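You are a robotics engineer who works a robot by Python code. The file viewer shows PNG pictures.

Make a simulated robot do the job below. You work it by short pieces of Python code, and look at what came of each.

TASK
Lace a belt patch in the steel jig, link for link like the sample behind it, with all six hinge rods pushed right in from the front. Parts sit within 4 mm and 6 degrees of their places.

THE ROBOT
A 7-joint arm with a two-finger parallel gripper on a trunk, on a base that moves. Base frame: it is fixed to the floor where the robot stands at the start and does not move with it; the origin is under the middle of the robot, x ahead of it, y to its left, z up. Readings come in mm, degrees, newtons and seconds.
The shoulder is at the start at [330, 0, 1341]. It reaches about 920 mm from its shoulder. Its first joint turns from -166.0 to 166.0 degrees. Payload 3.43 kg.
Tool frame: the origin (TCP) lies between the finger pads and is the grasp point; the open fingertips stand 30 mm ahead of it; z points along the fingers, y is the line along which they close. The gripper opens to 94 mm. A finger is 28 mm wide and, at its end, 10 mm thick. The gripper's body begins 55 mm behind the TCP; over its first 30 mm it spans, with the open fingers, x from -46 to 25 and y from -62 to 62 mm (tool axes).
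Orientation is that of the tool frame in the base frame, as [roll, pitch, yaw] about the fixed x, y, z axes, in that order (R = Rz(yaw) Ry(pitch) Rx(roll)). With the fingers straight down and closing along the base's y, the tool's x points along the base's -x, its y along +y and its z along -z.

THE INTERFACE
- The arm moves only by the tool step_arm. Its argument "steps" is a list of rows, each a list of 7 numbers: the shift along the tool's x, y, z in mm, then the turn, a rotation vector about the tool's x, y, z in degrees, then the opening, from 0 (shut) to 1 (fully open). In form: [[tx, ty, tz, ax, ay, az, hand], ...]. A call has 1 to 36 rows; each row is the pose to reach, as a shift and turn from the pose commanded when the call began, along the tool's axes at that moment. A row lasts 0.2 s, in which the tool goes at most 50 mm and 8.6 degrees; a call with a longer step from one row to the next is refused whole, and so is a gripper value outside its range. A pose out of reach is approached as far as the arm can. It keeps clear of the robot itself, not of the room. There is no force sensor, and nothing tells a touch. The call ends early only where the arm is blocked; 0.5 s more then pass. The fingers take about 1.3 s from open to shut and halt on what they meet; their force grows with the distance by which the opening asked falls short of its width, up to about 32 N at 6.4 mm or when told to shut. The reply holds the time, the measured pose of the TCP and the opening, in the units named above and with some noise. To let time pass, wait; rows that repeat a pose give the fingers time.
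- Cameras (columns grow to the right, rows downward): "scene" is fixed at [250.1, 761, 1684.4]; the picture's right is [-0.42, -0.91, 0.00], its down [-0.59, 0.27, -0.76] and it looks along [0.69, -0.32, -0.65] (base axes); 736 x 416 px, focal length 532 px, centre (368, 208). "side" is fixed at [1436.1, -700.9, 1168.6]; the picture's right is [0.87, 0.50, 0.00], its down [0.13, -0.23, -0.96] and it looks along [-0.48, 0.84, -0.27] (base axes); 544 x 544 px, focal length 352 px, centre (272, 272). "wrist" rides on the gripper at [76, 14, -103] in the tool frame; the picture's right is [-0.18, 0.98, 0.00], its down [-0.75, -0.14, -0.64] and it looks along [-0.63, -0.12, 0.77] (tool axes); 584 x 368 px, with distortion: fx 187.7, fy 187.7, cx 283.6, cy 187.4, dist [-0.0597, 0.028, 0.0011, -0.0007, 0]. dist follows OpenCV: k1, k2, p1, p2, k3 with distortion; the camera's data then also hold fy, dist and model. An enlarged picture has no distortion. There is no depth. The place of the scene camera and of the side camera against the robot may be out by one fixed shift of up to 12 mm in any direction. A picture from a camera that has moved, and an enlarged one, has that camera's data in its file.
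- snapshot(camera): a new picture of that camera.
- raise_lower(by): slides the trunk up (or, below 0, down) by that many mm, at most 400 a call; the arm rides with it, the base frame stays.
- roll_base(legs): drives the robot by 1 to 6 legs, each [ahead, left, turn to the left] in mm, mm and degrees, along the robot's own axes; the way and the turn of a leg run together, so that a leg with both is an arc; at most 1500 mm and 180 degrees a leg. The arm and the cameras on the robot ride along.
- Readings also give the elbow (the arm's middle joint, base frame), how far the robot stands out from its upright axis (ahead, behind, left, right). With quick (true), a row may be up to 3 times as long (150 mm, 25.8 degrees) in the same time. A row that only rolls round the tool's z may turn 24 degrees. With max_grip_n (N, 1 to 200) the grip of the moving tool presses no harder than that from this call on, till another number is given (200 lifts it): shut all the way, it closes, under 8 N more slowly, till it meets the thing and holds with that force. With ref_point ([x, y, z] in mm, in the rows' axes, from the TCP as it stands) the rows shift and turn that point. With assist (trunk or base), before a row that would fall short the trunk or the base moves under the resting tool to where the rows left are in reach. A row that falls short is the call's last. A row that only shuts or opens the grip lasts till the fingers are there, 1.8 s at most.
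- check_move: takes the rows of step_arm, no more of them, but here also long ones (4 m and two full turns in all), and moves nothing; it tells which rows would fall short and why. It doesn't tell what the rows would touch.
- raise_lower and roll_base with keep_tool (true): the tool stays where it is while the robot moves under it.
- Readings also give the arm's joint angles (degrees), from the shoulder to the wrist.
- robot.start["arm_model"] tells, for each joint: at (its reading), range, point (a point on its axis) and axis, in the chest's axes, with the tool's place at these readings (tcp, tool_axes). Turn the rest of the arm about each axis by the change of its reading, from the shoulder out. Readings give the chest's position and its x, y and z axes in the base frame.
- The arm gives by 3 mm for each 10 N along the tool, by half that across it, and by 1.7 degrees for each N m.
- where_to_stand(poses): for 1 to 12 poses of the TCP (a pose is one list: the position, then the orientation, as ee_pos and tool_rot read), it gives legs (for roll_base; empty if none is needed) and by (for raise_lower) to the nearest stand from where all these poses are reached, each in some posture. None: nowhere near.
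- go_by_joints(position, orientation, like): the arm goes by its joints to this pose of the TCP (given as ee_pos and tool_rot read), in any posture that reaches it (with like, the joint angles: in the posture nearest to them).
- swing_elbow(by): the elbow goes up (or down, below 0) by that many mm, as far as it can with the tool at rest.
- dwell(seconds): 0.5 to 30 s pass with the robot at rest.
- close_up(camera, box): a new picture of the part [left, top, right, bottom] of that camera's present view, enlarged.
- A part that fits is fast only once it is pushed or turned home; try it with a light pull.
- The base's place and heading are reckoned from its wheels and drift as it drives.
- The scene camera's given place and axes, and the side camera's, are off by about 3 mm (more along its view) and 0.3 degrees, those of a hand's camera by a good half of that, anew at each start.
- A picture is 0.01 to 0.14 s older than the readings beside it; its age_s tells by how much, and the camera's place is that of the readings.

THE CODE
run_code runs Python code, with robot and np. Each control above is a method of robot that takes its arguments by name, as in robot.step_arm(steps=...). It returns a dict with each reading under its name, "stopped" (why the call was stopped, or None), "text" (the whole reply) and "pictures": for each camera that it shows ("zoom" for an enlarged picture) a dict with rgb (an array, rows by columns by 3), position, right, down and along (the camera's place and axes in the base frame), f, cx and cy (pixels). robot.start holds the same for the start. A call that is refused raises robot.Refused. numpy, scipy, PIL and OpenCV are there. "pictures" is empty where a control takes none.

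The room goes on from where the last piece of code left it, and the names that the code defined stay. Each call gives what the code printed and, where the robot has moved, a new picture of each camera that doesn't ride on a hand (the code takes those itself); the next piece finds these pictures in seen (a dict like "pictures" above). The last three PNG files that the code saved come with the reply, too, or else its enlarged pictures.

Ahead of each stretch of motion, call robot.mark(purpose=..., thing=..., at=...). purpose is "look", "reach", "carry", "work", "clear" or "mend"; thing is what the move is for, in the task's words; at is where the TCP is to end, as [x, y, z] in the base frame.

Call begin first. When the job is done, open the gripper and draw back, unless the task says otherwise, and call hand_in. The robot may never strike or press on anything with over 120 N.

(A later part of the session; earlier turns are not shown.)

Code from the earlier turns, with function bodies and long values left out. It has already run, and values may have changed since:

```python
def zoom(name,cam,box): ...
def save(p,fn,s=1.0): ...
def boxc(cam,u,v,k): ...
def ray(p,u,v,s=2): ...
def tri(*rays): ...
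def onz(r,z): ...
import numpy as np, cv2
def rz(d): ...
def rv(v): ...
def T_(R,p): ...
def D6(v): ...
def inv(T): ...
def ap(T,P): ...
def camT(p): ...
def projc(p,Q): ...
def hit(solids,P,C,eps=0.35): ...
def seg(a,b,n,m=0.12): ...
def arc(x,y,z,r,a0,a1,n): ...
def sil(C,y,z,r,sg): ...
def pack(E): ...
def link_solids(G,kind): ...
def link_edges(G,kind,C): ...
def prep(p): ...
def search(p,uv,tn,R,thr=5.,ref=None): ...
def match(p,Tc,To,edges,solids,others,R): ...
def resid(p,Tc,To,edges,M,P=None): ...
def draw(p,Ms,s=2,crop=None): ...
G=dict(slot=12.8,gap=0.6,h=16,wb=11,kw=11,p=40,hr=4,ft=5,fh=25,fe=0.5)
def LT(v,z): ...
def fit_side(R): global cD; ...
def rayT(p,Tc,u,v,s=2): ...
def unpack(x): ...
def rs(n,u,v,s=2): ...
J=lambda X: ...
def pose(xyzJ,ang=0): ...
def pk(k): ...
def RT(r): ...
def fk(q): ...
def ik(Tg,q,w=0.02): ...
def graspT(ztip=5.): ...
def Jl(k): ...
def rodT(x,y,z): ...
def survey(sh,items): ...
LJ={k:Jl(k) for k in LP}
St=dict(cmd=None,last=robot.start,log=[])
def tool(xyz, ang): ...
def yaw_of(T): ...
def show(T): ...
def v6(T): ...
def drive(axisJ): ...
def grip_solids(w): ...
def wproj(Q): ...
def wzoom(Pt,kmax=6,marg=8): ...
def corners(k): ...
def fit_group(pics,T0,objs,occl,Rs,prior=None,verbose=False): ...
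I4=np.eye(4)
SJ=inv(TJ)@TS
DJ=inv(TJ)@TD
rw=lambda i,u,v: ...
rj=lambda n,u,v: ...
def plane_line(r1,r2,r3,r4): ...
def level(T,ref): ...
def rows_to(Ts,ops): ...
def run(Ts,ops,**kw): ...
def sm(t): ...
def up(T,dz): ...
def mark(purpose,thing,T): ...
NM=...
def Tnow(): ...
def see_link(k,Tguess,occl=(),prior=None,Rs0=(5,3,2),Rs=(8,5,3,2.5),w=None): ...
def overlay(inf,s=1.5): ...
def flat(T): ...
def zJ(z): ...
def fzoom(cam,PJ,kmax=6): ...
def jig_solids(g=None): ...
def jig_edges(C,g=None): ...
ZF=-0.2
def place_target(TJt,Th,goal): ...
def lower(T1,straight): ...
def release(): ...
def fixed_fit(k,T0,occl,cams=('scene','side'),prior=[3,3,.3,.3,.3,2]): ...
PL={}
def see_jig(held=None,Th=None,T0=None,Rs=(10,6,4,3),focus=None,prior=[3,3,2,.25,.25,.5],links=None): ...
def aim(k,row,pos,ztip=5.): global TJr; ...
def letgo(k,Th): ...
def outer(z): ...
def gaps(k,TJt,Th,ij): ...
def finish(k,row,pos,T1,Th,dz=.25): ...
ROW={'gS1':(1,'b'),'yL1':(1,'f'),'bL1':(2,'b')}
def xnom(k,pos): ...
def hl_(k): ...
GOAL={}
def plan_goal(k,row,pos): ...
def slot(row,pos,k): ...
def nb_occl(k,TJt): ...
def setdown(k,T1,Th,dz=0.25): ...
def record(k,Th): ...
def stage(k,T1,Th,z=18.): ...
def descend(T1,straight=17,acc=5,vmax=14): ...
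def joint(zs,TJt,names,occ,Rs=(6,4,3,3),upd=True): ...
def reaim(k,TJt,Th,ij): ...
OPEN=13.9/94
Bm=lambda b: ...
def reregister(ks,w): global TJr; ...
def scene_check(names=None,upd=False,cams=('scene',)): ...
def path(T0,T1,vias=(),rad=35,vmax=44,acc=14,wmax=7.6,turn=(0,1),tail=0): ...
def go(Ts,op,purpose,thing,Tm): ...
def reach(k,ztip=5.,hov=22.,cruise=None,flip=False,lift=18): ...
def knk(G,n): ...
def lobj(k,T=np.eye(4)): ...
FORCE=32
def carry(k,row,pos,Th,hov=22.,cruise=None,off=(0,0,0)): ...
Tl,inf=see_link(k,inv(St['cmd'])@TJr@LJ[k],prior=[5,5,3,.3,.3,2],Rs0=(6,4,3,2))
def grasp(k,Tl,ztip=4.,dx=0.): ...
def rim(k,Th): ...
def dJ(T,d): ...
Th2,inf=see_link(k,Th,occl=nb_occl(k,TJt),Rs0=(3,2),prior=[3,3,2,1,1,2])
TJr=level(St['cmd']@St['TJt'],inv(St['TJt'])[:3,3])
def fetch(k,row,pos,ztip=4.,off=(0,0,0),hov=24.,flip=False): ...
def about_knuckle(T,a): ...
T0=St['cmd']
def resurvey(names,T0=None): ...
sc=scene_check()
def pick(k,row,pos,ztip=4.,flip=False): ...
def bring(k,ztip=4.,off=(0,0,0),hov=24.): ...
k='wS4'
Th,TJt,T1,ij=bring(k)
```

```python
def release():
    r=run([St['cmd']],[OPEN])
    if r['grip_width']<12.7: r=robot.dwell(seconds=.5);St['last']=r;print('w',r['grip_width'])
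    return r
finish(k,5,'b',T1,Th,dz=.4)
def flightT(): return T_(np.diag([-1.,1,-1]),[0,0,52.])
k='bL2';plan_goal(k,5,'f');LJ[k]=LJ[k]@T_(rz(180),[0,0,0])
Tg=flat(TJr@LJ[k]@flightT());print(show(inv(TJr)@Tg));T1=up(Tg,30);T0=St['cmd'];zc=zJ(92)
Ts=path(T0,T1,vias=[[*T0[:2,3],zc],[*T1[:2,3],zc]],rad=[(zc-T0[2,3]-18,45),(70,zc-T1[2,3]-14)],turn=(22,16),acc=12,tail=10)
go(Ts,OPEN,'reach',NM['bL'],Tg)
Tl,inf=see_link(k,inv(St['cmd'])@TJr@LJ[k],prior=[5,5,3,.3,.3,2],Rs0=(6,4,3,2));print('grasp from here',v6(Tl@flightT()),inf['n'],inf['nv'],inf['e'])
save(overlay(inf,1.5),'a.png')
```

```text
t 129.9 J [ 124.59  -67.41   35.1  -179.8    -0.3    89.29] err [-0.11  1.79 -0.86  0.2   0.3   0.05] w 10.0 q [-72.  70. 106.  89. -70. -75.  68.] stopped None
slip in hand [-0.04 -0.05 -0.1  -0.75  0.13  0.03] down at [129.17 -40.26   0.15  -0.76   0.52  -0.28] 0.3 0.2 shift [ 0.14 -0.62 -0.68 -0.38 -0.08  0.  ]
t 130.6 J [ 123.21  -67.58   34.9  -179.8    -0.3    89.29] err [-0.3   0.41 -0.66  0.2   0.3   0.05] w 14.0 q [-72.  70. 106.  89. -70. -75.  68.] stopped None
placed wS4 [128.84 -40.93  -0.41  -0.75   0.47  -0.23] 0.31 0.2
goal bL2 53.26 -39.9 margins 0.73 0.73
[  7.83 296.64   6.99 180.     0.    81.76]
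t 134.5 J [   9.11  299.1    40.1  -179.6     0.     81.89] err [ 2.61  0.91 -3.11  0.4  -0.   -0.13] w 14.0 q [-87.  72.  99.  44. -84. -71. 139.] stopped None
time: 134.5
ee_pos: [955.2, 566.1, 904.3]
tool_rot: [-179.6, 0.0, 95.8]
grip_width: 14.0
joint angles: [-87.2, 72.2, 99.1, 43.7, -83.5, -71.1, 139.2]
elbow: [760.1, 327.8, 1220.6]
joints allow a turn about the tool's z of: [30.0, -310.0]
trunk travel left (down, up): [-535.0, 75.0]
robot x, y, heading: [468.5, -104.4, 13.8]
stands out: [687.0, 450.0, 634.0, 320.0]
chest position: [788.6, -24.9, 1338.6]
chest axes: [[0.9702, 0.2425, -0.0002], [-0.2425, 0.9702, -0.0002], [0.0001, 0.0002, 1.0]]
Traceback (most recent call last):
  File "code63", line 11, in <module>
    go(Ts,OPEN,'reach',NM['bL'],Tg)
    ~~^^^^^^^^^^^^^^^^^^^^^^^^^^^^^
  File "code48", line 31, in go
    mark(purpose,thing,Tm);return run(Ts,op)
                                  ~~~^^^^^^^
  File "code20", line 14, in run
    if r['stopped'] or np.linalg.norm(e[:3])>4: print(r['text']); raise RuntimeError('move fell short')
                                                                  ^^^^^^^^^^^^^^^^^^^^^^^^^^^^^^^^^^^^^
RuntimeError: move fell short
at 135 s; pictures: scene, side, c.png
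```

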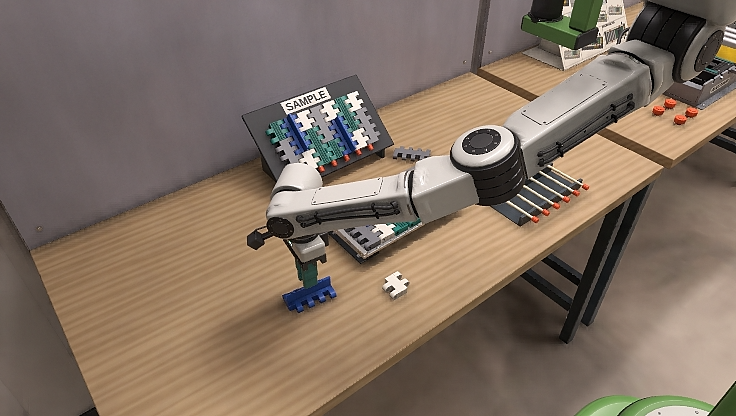

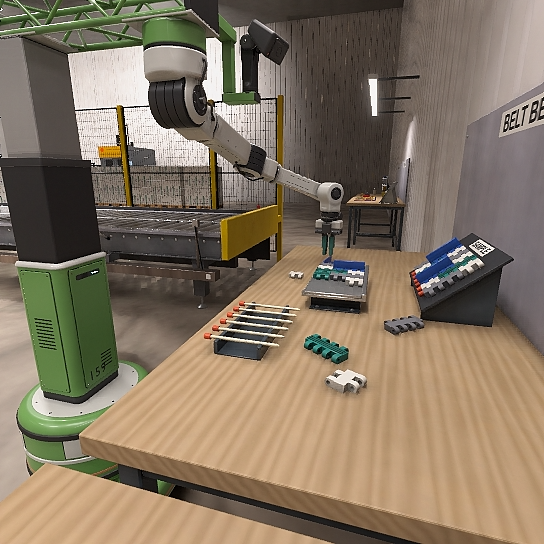

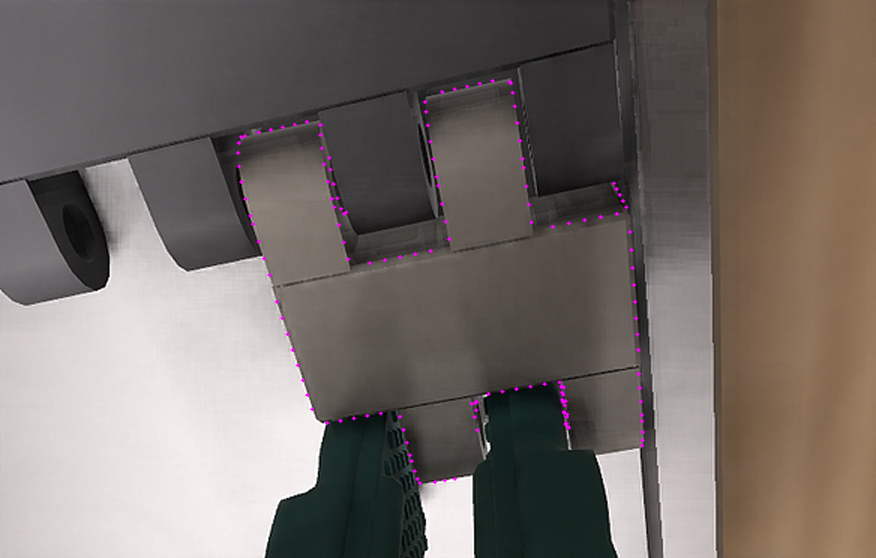

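```python
def run(Ts,ops,**kw):
    if np.isscalar(ops): ops=[ops]*len(Ts)
    r=robot.step_arm(steps=rows_to(Ts,ops),**kw);St['cmd']=Ts[-1].copy();St['last']=r;St['open']=ops[-1]
    e=v6(inv(St['cmd'])@RT(r));St['log'].append((St['cmd'],RT(r)))
    print('t',r['time'],'J',show(inv(TJr)@RT(r)),'err',e,'w',r['grip_width'],'q',np.round(r['joint angles']),'stopped',r['stopped'])
    if r['stopped'] or np.linalg.norm(e[:3])>7: print(r['text']); raise RuntimeError('move fell short')
    return r
Tl,inf=see_link(k,inv(St['cmd'])@TJr@LJ[k],prior=[5,5,3,.3,.3,2],Rs0=(6,4,3,2));print('grasp from here',v6(Tl@flightT()),inf['n'],inf['nv'],inf['e'])
save(overlay(inf,1.5),'a.png')
sc=scene_check(['wS4','yL3','gS2','gL1'])
```

```text
grasp from here [ 0.65  0.46 32.07 -0.39 -0.11  0.21] 475 483 0.13
wS4 (5, 'b') [128.47 -41.32   0.19] wrist said [128.84 -40.93  -0.23] 36 0.45
yL3 (4, 'b') [104.3    0.55   0.69] wrist said [103.83   0.24   0.28] 45 0.59
gS2 (4, 'f') [28.19 -0.13  1.07] wrist said [27.55 -0.02  0.13] 58 0.21
gL1 (3, 'f') [52.87 41.61 -0.64] wrist said [52.66 41.73 -0.61] 110 0.33
at 135 s; pictures: a.png
```

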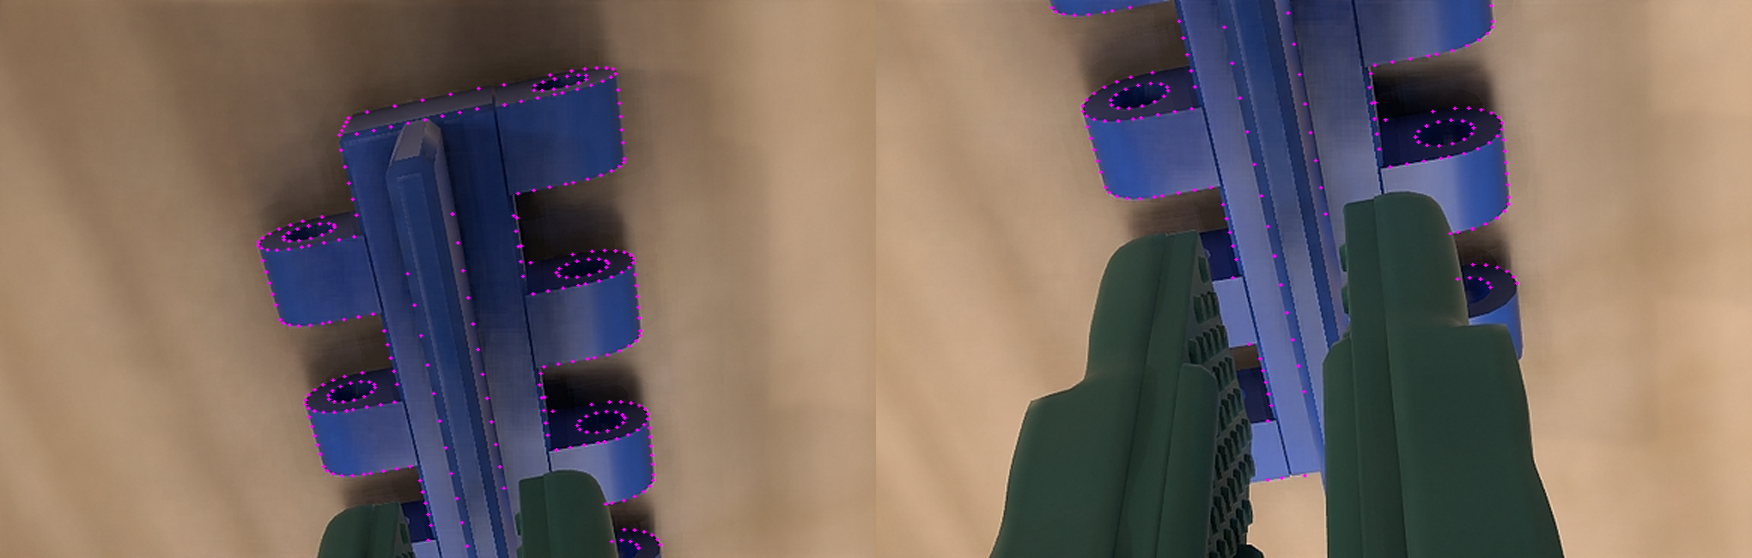

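```python
T1=flat(St['cmd']@Tl@flightT());Ts=descend(T1,straight=20,acc=5,vmax=12)
r=run(Ts+[T1],[St['open']]*len(Ts)+[0.],max_grip_n=FORCE)
Th,inf=see_link(k,inv(flightT()),Rs0=(3,2),prior=[3,3,2,1,1,2]);print('gripped',v6(flightT()@Th),inf['n'],inf['e'])
assert 2.5<r['grip_width']<5.5
Tp=flat(TJr@GOAL[k]@flightT());T1=up(Tp,24);T0=St['cmd'];zc=Tp[2,3]+57
Ts=path(T0,T1,vias=[[*T0[:2,3],zc],[*T1[:2,3],zc]],rad=[(45,50),(28,12)],turn=(35,25),acc=10,vmax=38,tail=12)
r=go(Ts,0.,'carry',NM['bL'],Tp)
Th,inf=see_link(k,Th,Rs0=(3,2),prior=[3,3,2,1,1,2]);print('in hand',v6(flightT()@Th),inf['n'],inf['e'])
FOC=[[[-5,-75,8],[-5,15,8],[50,-75,8],[50,15,8]],[[-5,-10,8],[-5,70,8],[60,-10,8],[60,70,8]],[[50,-20,8],[50,60,8],[130,-20,8],[130,60,8]]]
TJt,ij=see_jig(k,Th,focus=FOC);print('held in J',show(inv(TJt)@Th),ij['n'],ij['nv'],ij['e'],'shift',v6(inv(TJr)@St['cmd']@TJt))
save(overlay(inf,1.5),'a.png');save(overlay(ij,1),'b.png')
```

```text
t 136.7 J [   9.36  298.42    7.   -179.7     0.1    81.29] err [ 1.32  0.79 -2.08  0.3  -0.1   0.26] w 4.8 q [-85.  70. 101.  38. -86. -68. 143.] stopped None
gripped [-0.45  0.23  0.71  0.2  -0.1   0.08] 389 0.12
t 141.4 J [ 54.1  -39.24  76.   179.9   -0.4  179.79] err [-0.84  0.66 -0.2  -0.1   0.4   0.21] w 4.8 q [-86.  70. 104. 104. -67. -82. -21.] stopped None
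in hand [-0.51  0.19  0.83  0.02 -0.01  0.09] 395 0.15
held in J [ 52.59 -38.83  24.37   0.2    0.41  -0.14] 1245 1268 0.32 shift [ 0.19 -1.16 -0.26 -0.18 -0.42  0.23]
at 141 s; pictures: scene, side, a.png, b.png
```

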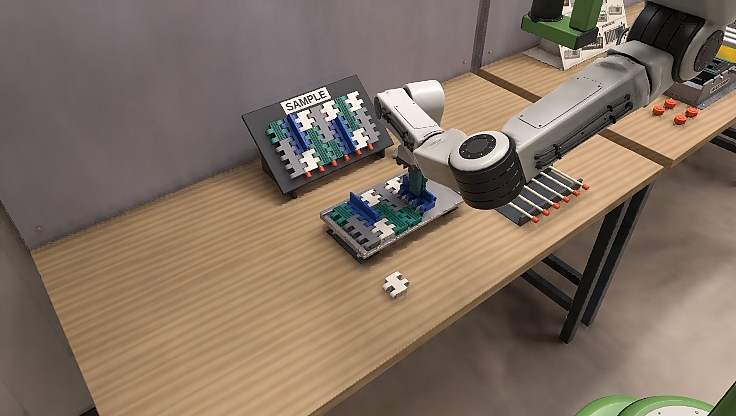

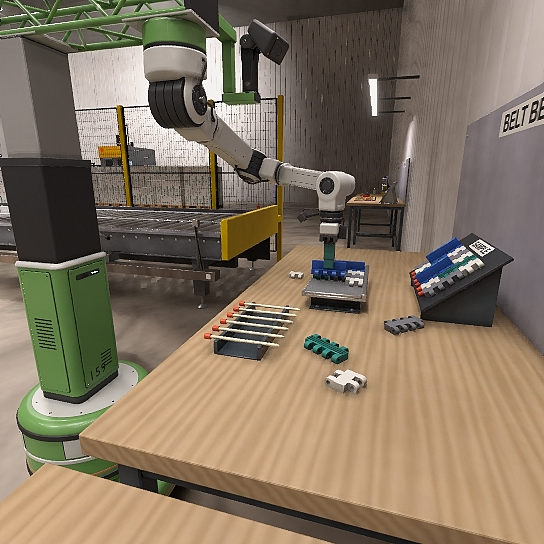

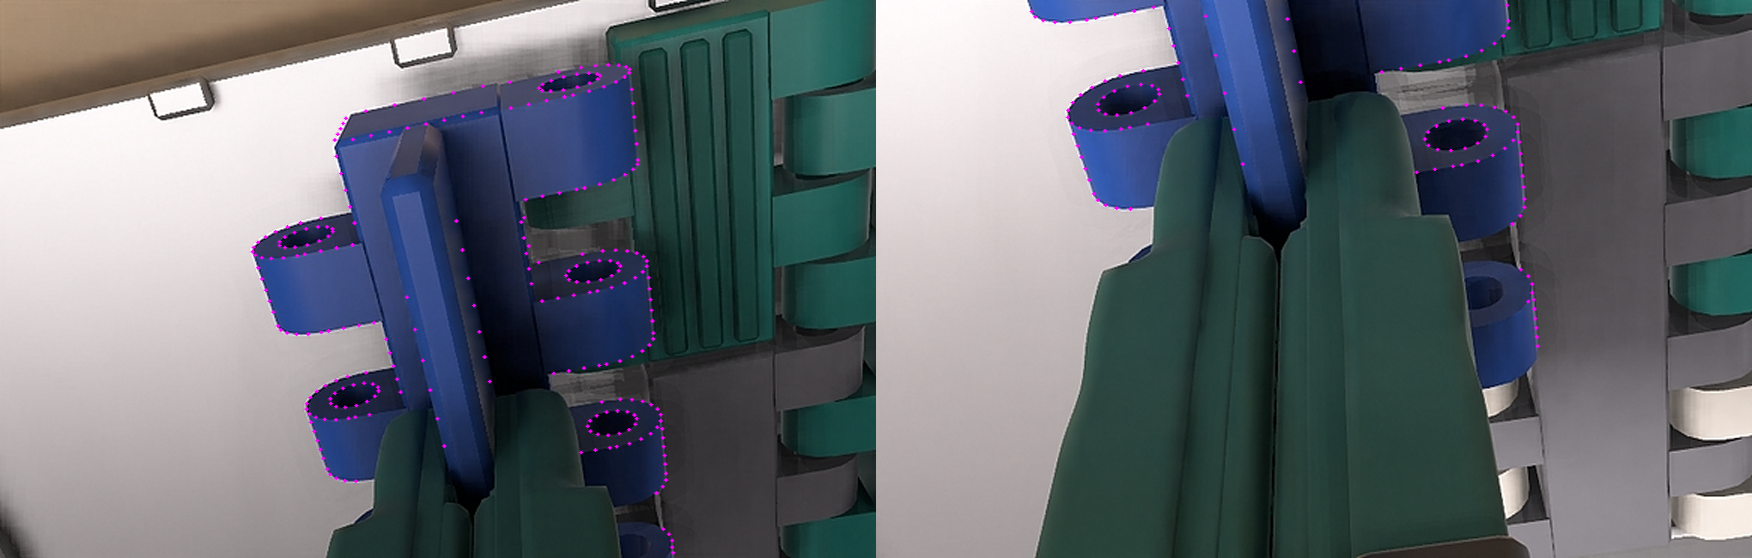

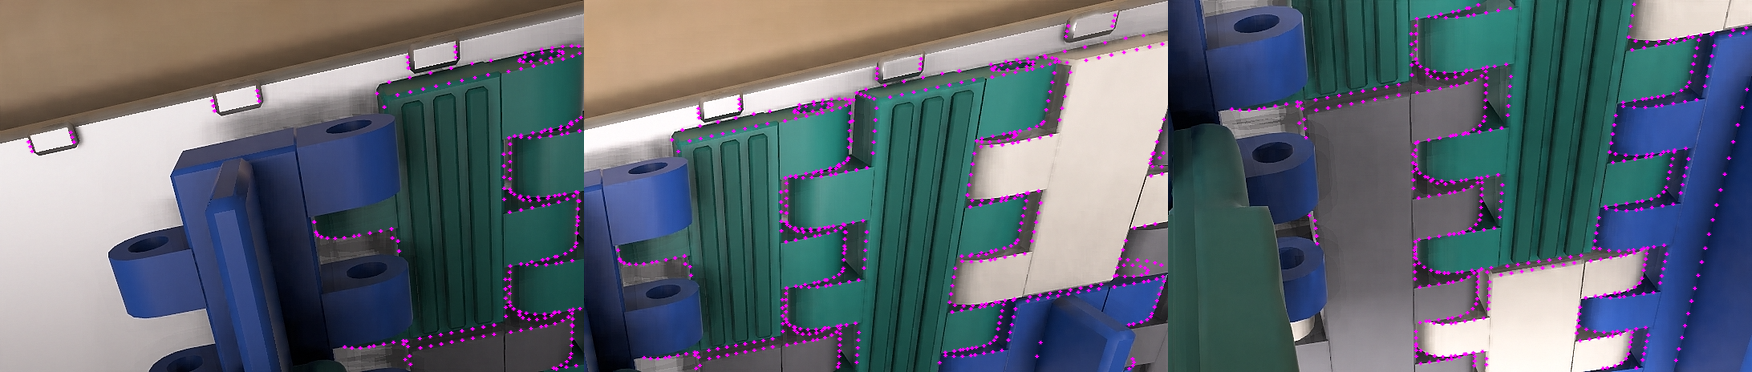

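```python
def held_fixed(k,cur,TtJ):
    zs=[(fzoom('scene',ap(cur,corners(k))),SJ),(fzoom('side',ap(cur,corners(k))),DJ)]
    T,i=fit_group(zs,cur,[lobj(k)],[(TtJ,grip_solids(St['last']['grip_width'])),(I4,jig_solids())]+[(PL[j],link_solids(G,j)) for j in PL if j!=k],[4,3,2,2],prior=[2,2,1,.5,.5,1]);i['zs']=[z for z,_ in zs];return T,i
cur=inv(TJt)@Th;Tf,i1=held_fixed(k,cur,inv(TJt));print('wrist',show(cur),'fixed',show(Tf),i1['n'],i1['e'])
sc=scene_check(['wS4','yL3','gS2','gL1'])
save(overlay(dict(zs=i1['zs'][:1],Ms=i1['Ms']),2),'a.png');save(overlay(dict(zs=i1['zs'][1:],Ms=i1['Ms']),2),'b.png')
```

```text
wrist [ 52.59 -38.83  24.37   0.2    0.41  -0.14] fixed [ 52.99 -39.6   23.98  -0.06   0.36  -0.37] 560 0.23
wS4 (5, 'b') [128.91 -40.92  -0.29] wrist said [128.84 -40.93  -0.23] 101 0.34
yL3 (4, 'b') [103.84   0.2    0.22] wrist said [103.83   0.24   0.28] 226 0.27
gS2 (4, 'f') [27.77 -0.14  0.22] wrist said [27.55 -0.02  0.13] 175 0.31
gL1 (3, 'f') [52.85 41.49 -0.68] wrist said [52.66 41.73 -0.61] 229 0.29
at 141 s; pictures: a.png, b.png
```

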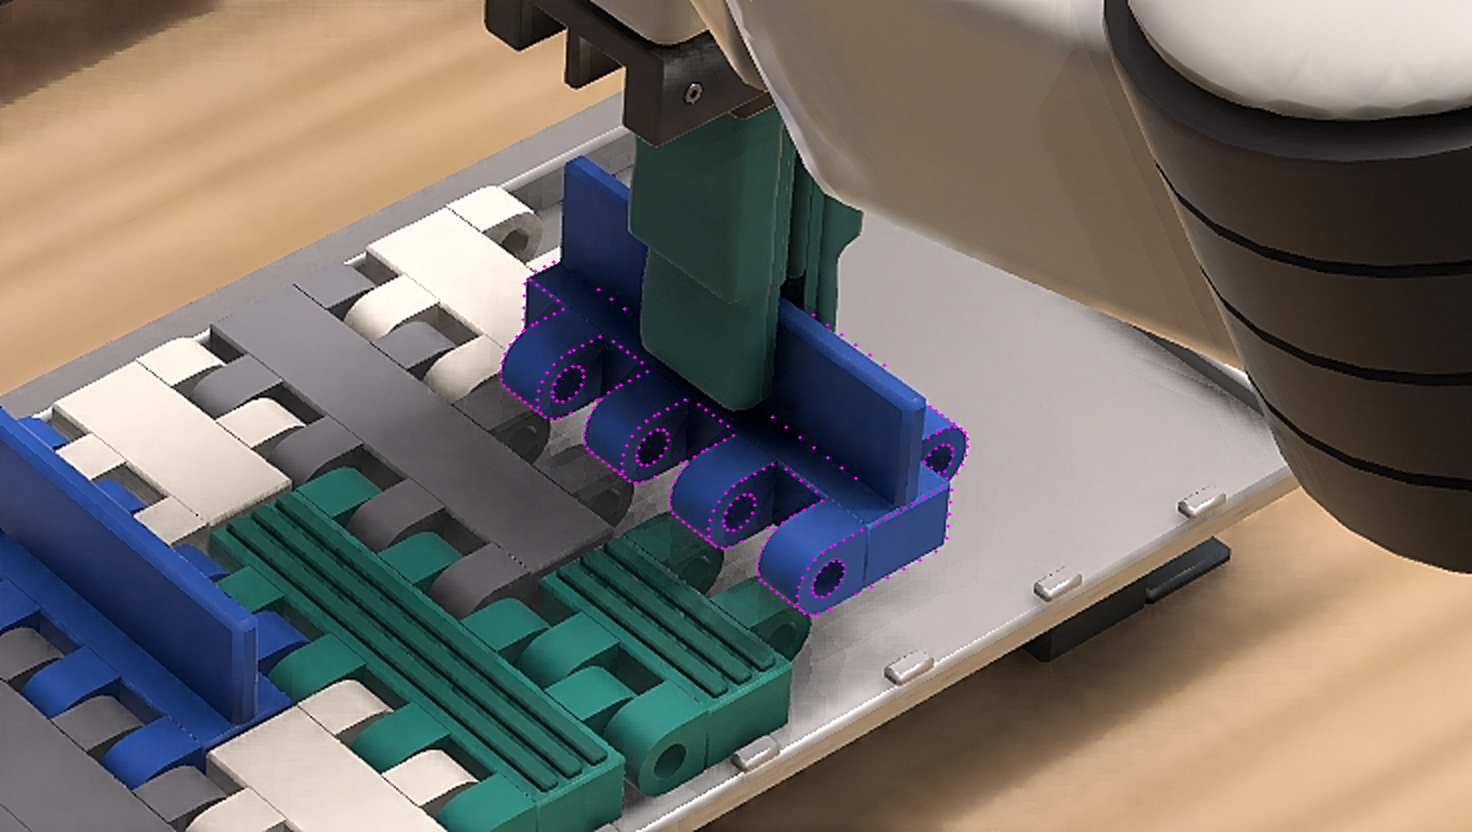

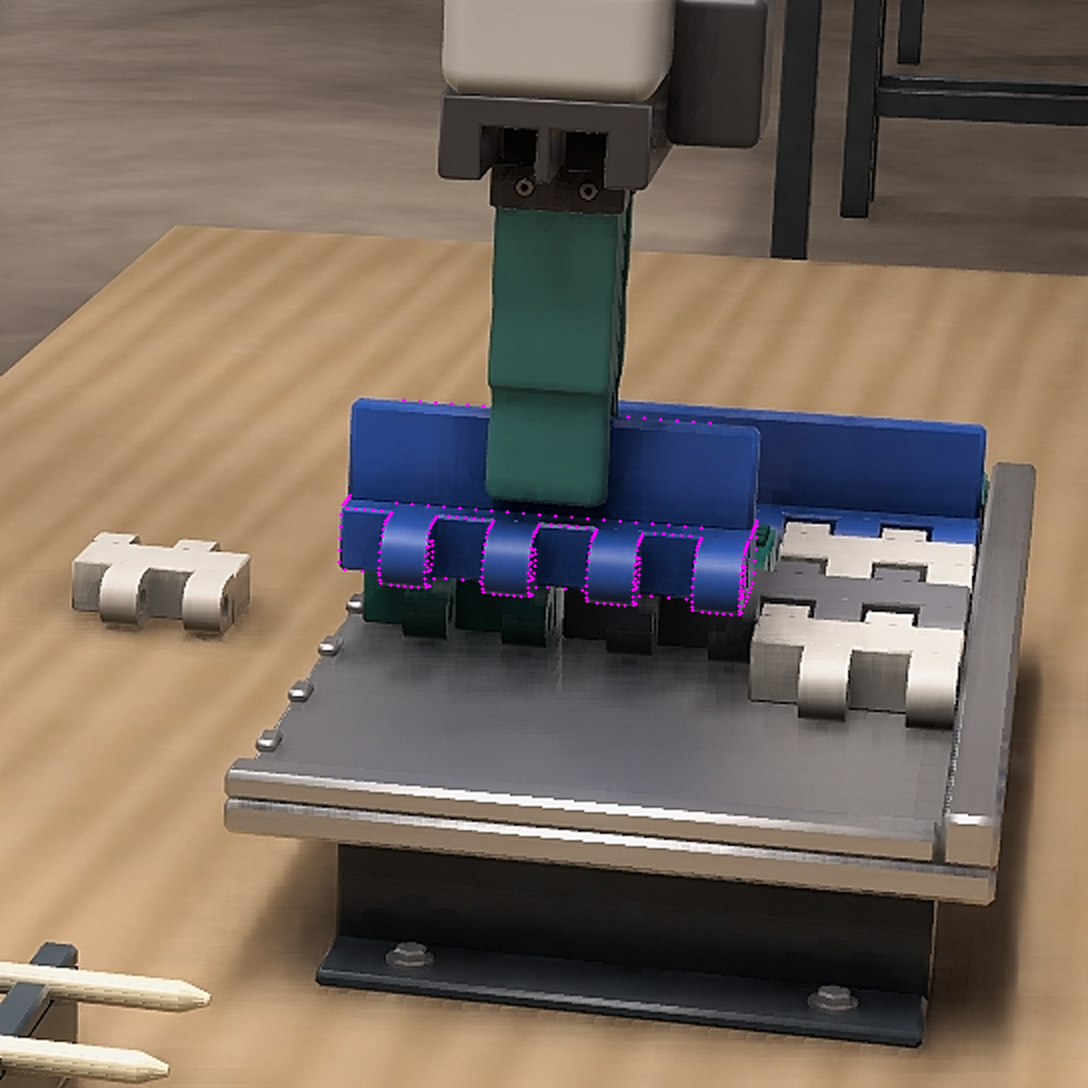

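```python
for j in sc: PL[j]=LT([sc[j][0,3],sc[j][1,3],yaw_of(sc[j])],ZF)
plan_goal(k,5,'f');GOAL[k][1,3]=-40.05
T1=dJ(St['cmd'],(GOAL[k][0,3]-52.9,-40.05+39.4,17.2-24.0));T1[:3,:3]=rz(.3)@T1[:3,:3]
mark('carry',NM['bL'],up(T1,-17));run(path(St['cmd'],T1,acc=2.5,vmax=6),0.)
g=up(GOAL[k],17.4);Tf,i1=held_fixed(k,g,g@inv(Th));print('fixed',show(Tf),i1['n'],i1['e'])
TJt,ij=see_jig(k,Th,focus=FOC);print('wrist',show(inv(TJt)@Th),ij['e'])
```

```text
goal bL2 53.38 -39.92 margins 0.86 0.86
t 142.3 J [  54.58  -40.18   69.8   179.9    -0.4  -179.81] err [-0.85  0.36 -0.8  -0.1   0.4   0.11] w 4.8 q [-86.  69. 104. 103. -67. -82. -22.] stopped None
fixed [ 53.75 -40.48  17.55  -0.04   0.36   0.23] 561 0.24
wrist [ 53.62 -39.76  17.82   0.22   0.5    0.51] 0.38
at 142 s; pictures: scene, side, 491_zoom.png, 492_zoom.png, 493_zoom.png
```

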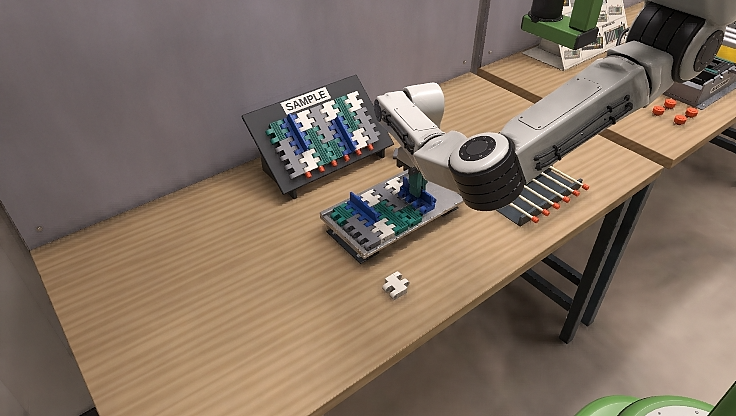

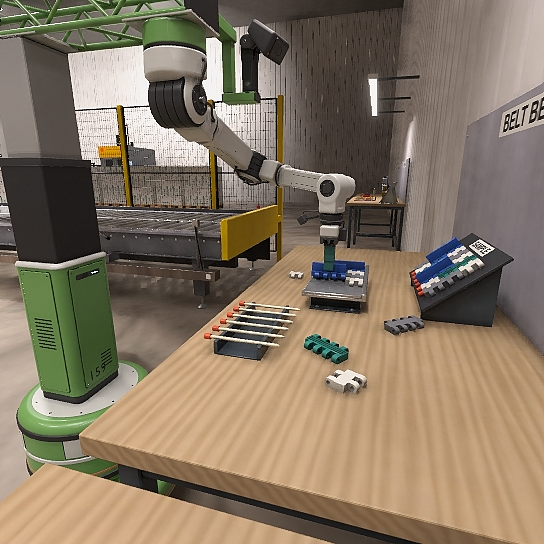

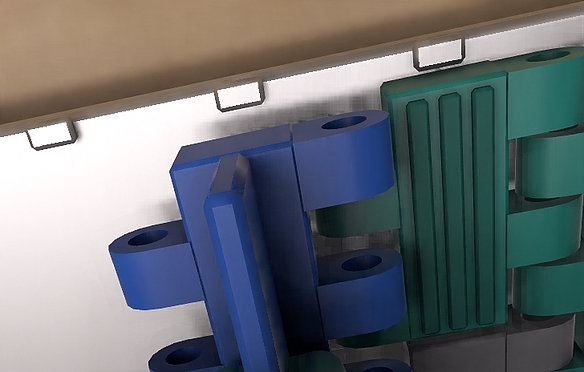

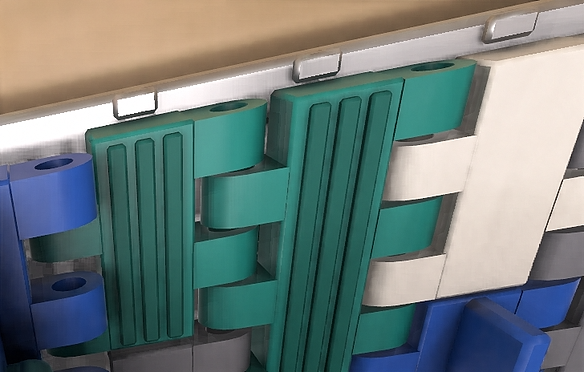

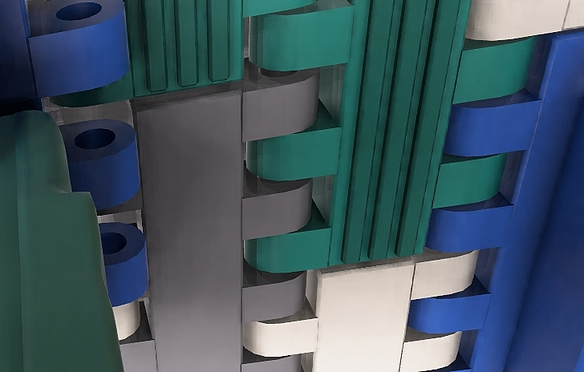

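```python
T1=dJ(St['cmd'],(-.2,.15,ZF+.25-17.6));run(descend(T1,straight=17,acc=4,vmax=9),0.)
g=GOAL[k];Tf,i1=held_fixed(k,g,g@inv(Th));print('fixed',show(Tf),i1['n'],i1['e'])
if abs(Tf[2,3]-ZF)<.9 and i1['e']<.35 and np.linalg.norm(Tf[:2,3]-g[:2,3])<1.1:
    mark('clear',NM['bL'],St['cmd']);release()
    PL[k]=LT([Tf[0,3],Tf[1,3],yaw_of(Tf)],ZF)
    Tf,i1=held_fixed(k,PL[k],g@inv(Th));print('placed',show(Tf),i1['e']);PL[k]=LT([Tf[0,3],Tf[1,3],yaw_of(Tf)],ZF)
save(overlay(dict(zs=i1['zs'][:1],Ms=i1['Ms']),2),'a.png')
```

```text
t 143.7 J [  56.09  -39.94   51.9   179.9    -0.4  -179.81] err [-2.55  0.45 -0.45 -0.1   0.4   0.11] w 4.8 q [-86.  68. 105. 102. -65. -81. -21.] stopped None
fixed [ 54.09 -39.97   0.22  -0.17   0.46   0.32] 443 0.21
t 144.7 J [  55.38  -39.04   53.    179.9    -0.4  -179.81] err [-1.85  1.35 -1.55 -0.1   0.4   0.11] w 13.9 q [-86.  68. 105. 102. -65. -81. -21.] stopped None
placed [ 54.22 -39.88  -0.26  -0.36   0.02   0.45] 0.21
at 145 s; pictures: scene, side, a.png
```

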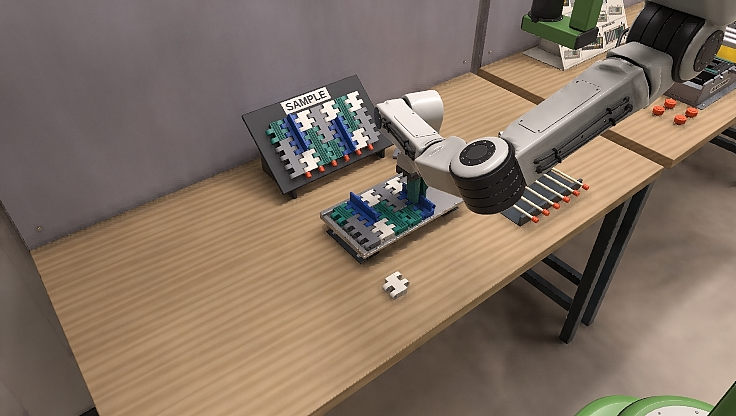

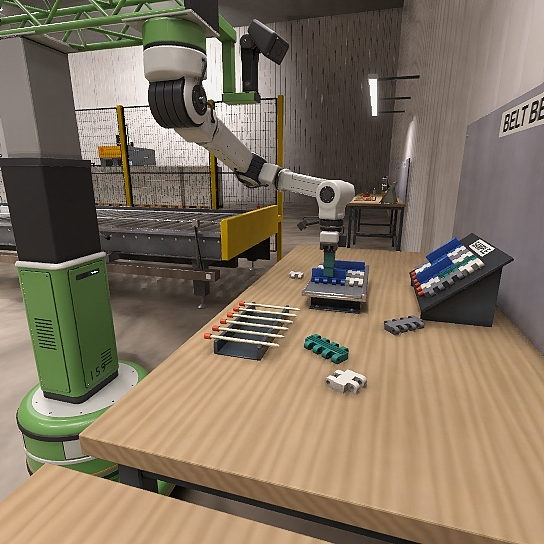

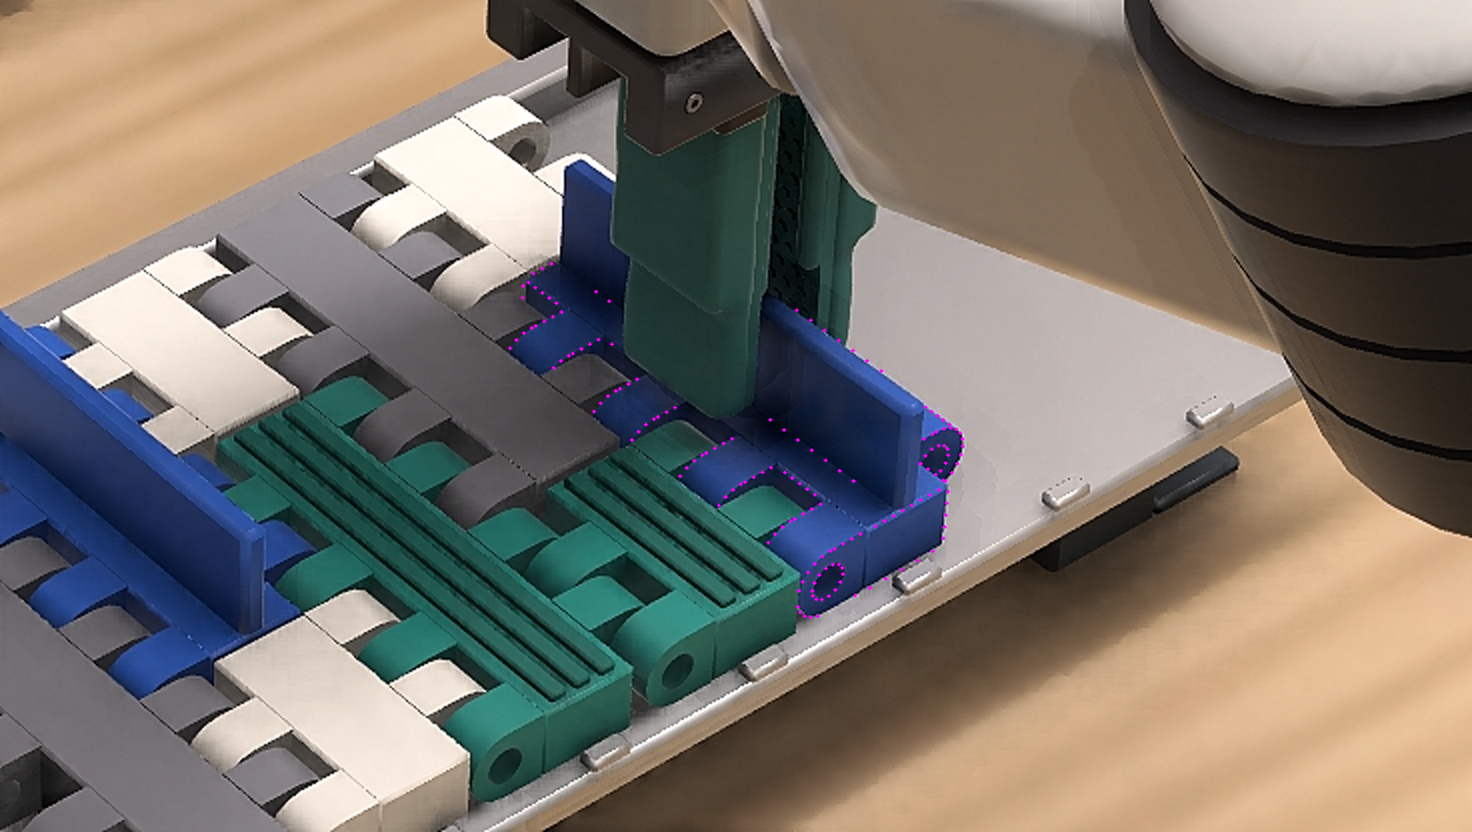

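```python
_reach=reach
def reach(k,ztip=5.,flip=False): return _reach(k,ztip,flip=flip,lift=St.get('lift',18))
St['cruiseR']=90;St['lift']=24
k='gL2';Th=pick(k,6,'b')
St['cruiseR']=66;St['lift']=18
sc=scene_check(['bL2','wS4','yL3','gS2'])
```

```text
goal gL2 104.09 -80.07 margins 1.12 1.12
t 149.8 J [  76.41 -402.14   10.1  -179.6     0.     55.79] err [0.34 0.6  0.89 0.4  0.   0.29] w 13.9 q [-30.  68. 111.  96. -65. -74.  51.] stopped None
grasp from here [-0.64  0.16 20.63 -0.23 -0.17 -0.08] 615 627 0.19
t 151.7 J [  75.78 -401.78  -10.1  -179.6    -0.1    55.79] err [ 0.93 -0.29  0.46  0.4   0.1   0.36] w 10.3 q [-30.  66. 112.  93. -64. -72.  52.] stopped None
gripped [ 0.2  -0.24 -0.61 -0.07 -0.23  0.08] 505 0.19
t 152.9 J [  75.65 -401.44    5.8  -179.6    -0.1    55.79] err [ 1.14 -0.58  0.56  0.4   0.1   0.36] w 10.3 q [-29.  68. 111.  95. -66. -73.  51.] stopped None
after lift [-0.01 -0.02  0.    0.01  0.03 -0.02] 0.17
bL2 (5, 'f') [ 54.17 -39.56   0.73] wrist said [ 54.22 -39.88   0.45] 197 0.38
wS4 (5, 'b') [128.96 -41.05  -0.2 ] wrist said [128.91 -40.92  -0.29] 113 0.24
yL3 (4, 'b') [103.88   0.39   0.26] wrist said [103.84   0.2    0.22] 194 0.31
gS2 (4, 'f') [27.8  -0.12  0.37] wrist said [27.77 -0.14  0.22] 145 0.29
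at 153 s; pictures: scene, side, a.png
```

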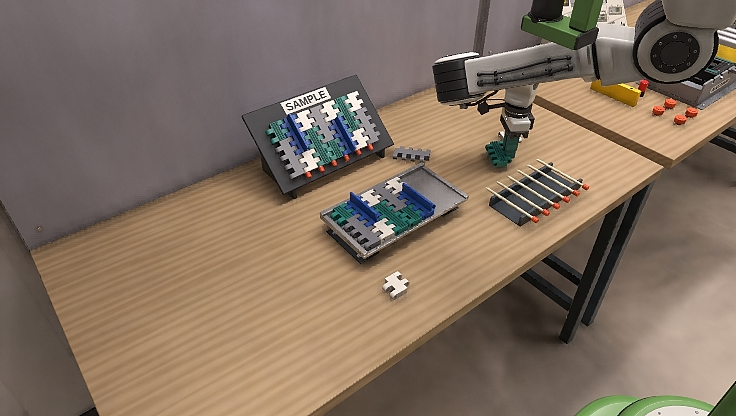

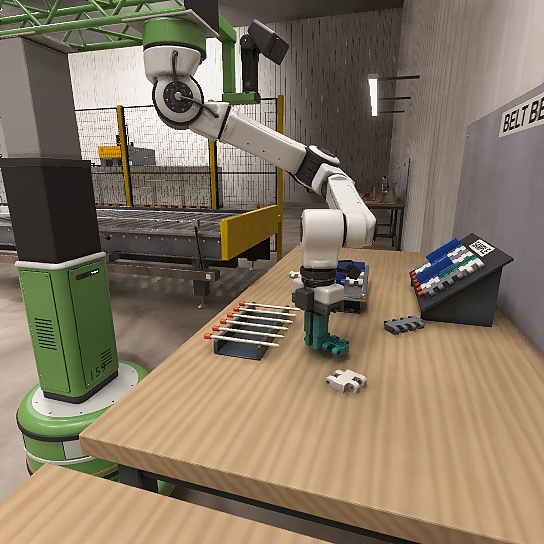

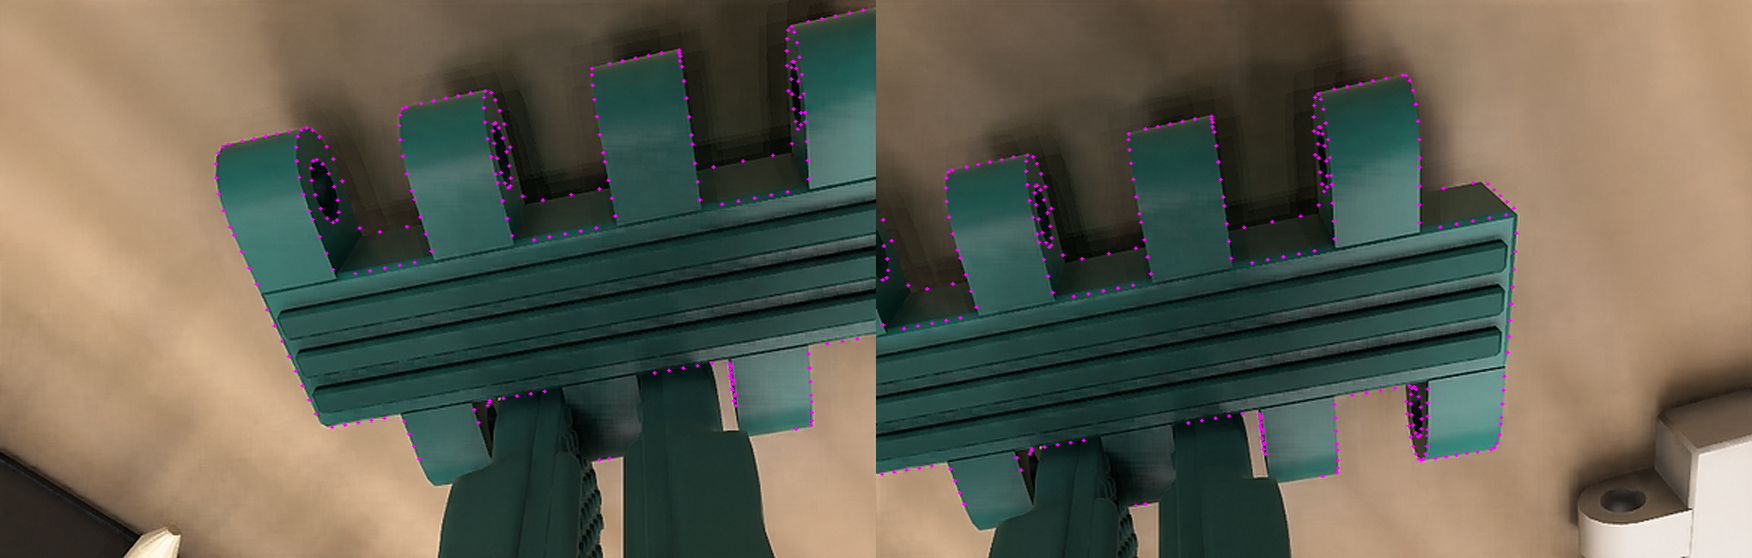

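```python
St['cruise']=44
Th,TJt,T1,ij=bring(k)
Tf,i1=held_fixed(k,inv(TJt)@Th,inv(TJt));print('fixed',show(Tf),i1['n'],i1['e'])
```

```text
t 156.9 J [  99.09 -105.5    59.   -179.9    -0.3    89.89] err [ 1.27  1.24 -1.2   0.1   0.3   0.11] w 10.3 q [-70.  78. 112.  99. -73. -71.  56.] stopped None
in hand [ 0.18 -0.26 -0.6  -0.15 -0.2   0.07] 498 0.17
held in J [103.67 -79.94  22.96   0.08  -0.29   0.13] 1563 1577 0.39 shift [ 0.65 -0.38  0.1  -0.23  0.1  -0.05]
move [-0.11  0.37 23.16  0.    0.    0.13]
joint e 0.22 jig pts 64 frame change [-0.09 -0.4  -0.43 -0.15 -0.02  0.11]
   yL3 [103.91   0.32   0.24] change [0.07 0.13 0.03] 355
   gS2 [27.71 -0.13  0.14] change [-0.06  0.01 -0.07] 149
   wS4 [129.01 -40.85  -0.31] change [ 0.1   0.07 -0.02] 318
   bL2 [ 54.03 -39.55   0.5 ] change [-0.19  0.33  0.05] 694
goal gL2 103.95 -80.0 margins 1.15 1.35
held [103.61 -79.8   23.13   0.23  -0.27   0.02] move [-0.2   0.33 23.33  0.    0.    0.02]
fixed [103.7  -80.02  23.16   0.14  -0.15  -0.02] 555 0.27
at 157 s; pictures: scene, side, a.png, b.png
```

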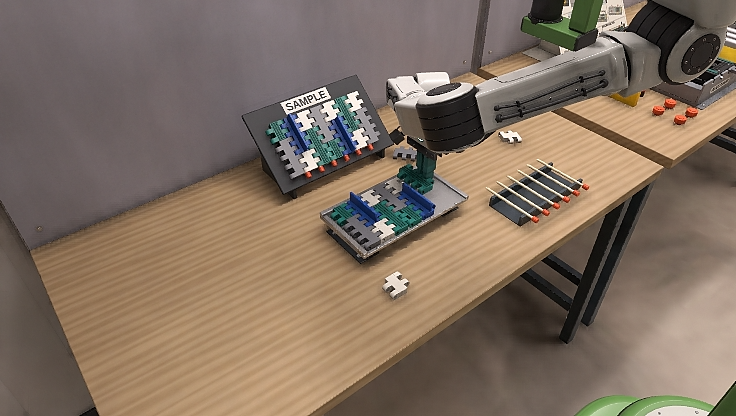

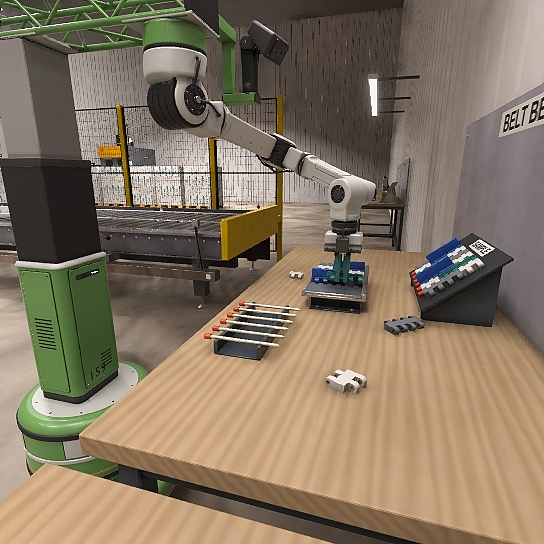

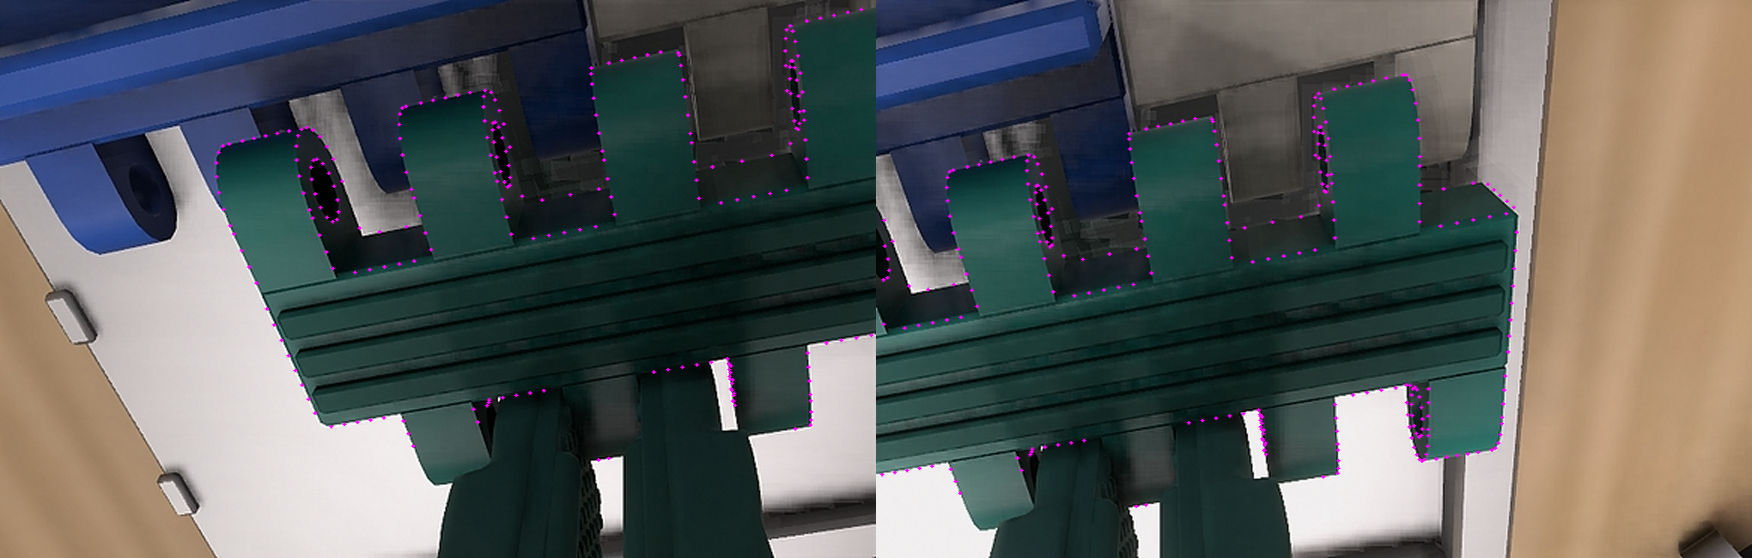

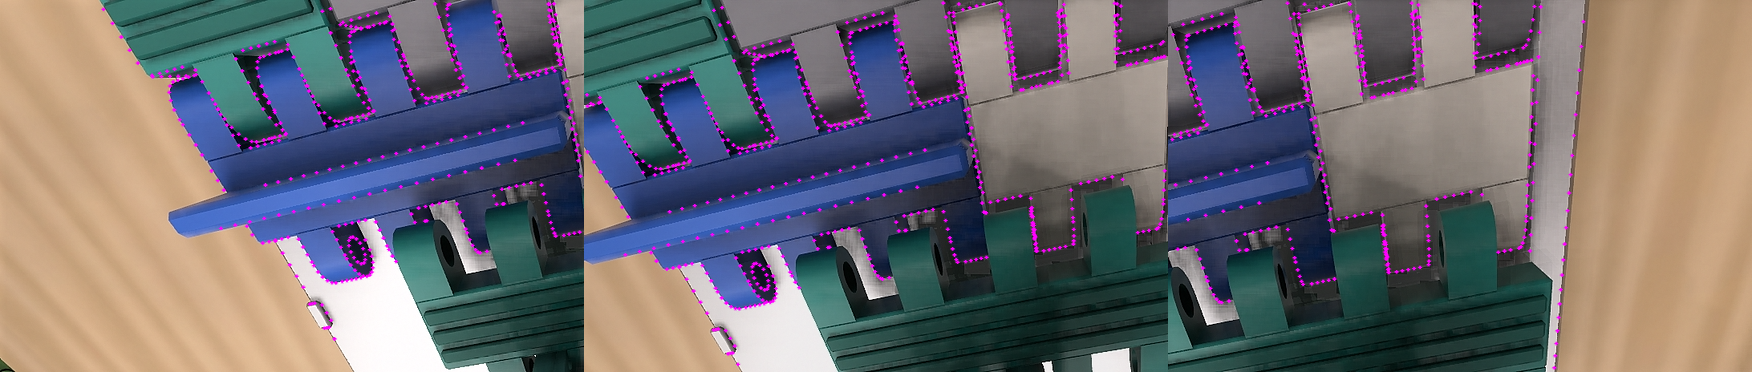

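```python
T1=dJ(T1,(-.25,-.1,0));finish(k,6,'b',T1,Th,dz=.3)
St['cruiseR']=88
k='wS3';Th=pick(k,6,'f')
```

```text
t 158.2 J [  99.65 -106.15   37.   -179.9    -0.3    89.89] err [ 0.92  1.72 -2.23  0.1   0.3   0.09] w 10.3 q [-69.  76. 114.  97. -72. -69.  56.] stopped None
slip in hand [ 0.01  0.13  0.06 -0.39 -0.11  0.01] down at [104.13 -79.87   0.61  -0.17  -0.34  -0.02] 0.23 0.23 shift [ 0.13 -0.79 -0.83 -0.37  0.04  0.08]
t 158.9 J [  99.65 -106.15   36.6  -179.9    -0.3    89.89] err [ 0.92  1.72 -1.83  0.1   0.3   0.09] w 14.0 q [-69.  76. 114.  97. -72. -69.  56.] stopped None
placed gL2 [104.07 -79.84  -0.3   -0.21  -0.12  -0.03] 0.26 0.28
goal wS3 28.93 -79.78 margins 1.13 1.13
t 162.6 J [ -86.81  112.69   14.3  -179.7    -0.5    88.19] err [ 1.73  1.75 -3.31  0.3   0.5   0.11] w 14.0 q [-106.   81.  123.   96.  -76.  -58.   95.] stopped None
grasp from here [ 0.54  0.47 23.07  0.06 -1.44 -0.  ] 185 186 0.2
t 164.3 J [ -85.87  112.77  -10.   -179.9    -0.3    88.29] err [ 1.3   2.22 -2.08  0.1   0.3   0.01] w 10.3 q [-105.   79.  124.   93.  -74.  -57.   96.] stopped None
gripped [ 0.03 -0.79 -0.68 -1.22  0.36  0.3 ] 141 0.23
t 165.4 J [ -87.61  111.14    6.7  -179.9    -0.3    88.29] err [-0.38  0.52 -2.78  0.1   0.3   0.01] w 10.2 q [-106.   80.  124.   95.  -75.  -58.   95.] stopped None
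after lift [ 0.04  0.04  0.04  0.43 -0.12 -0.05] 0.14
at 165 s; pictures: scene, side, c.png, a.png
```

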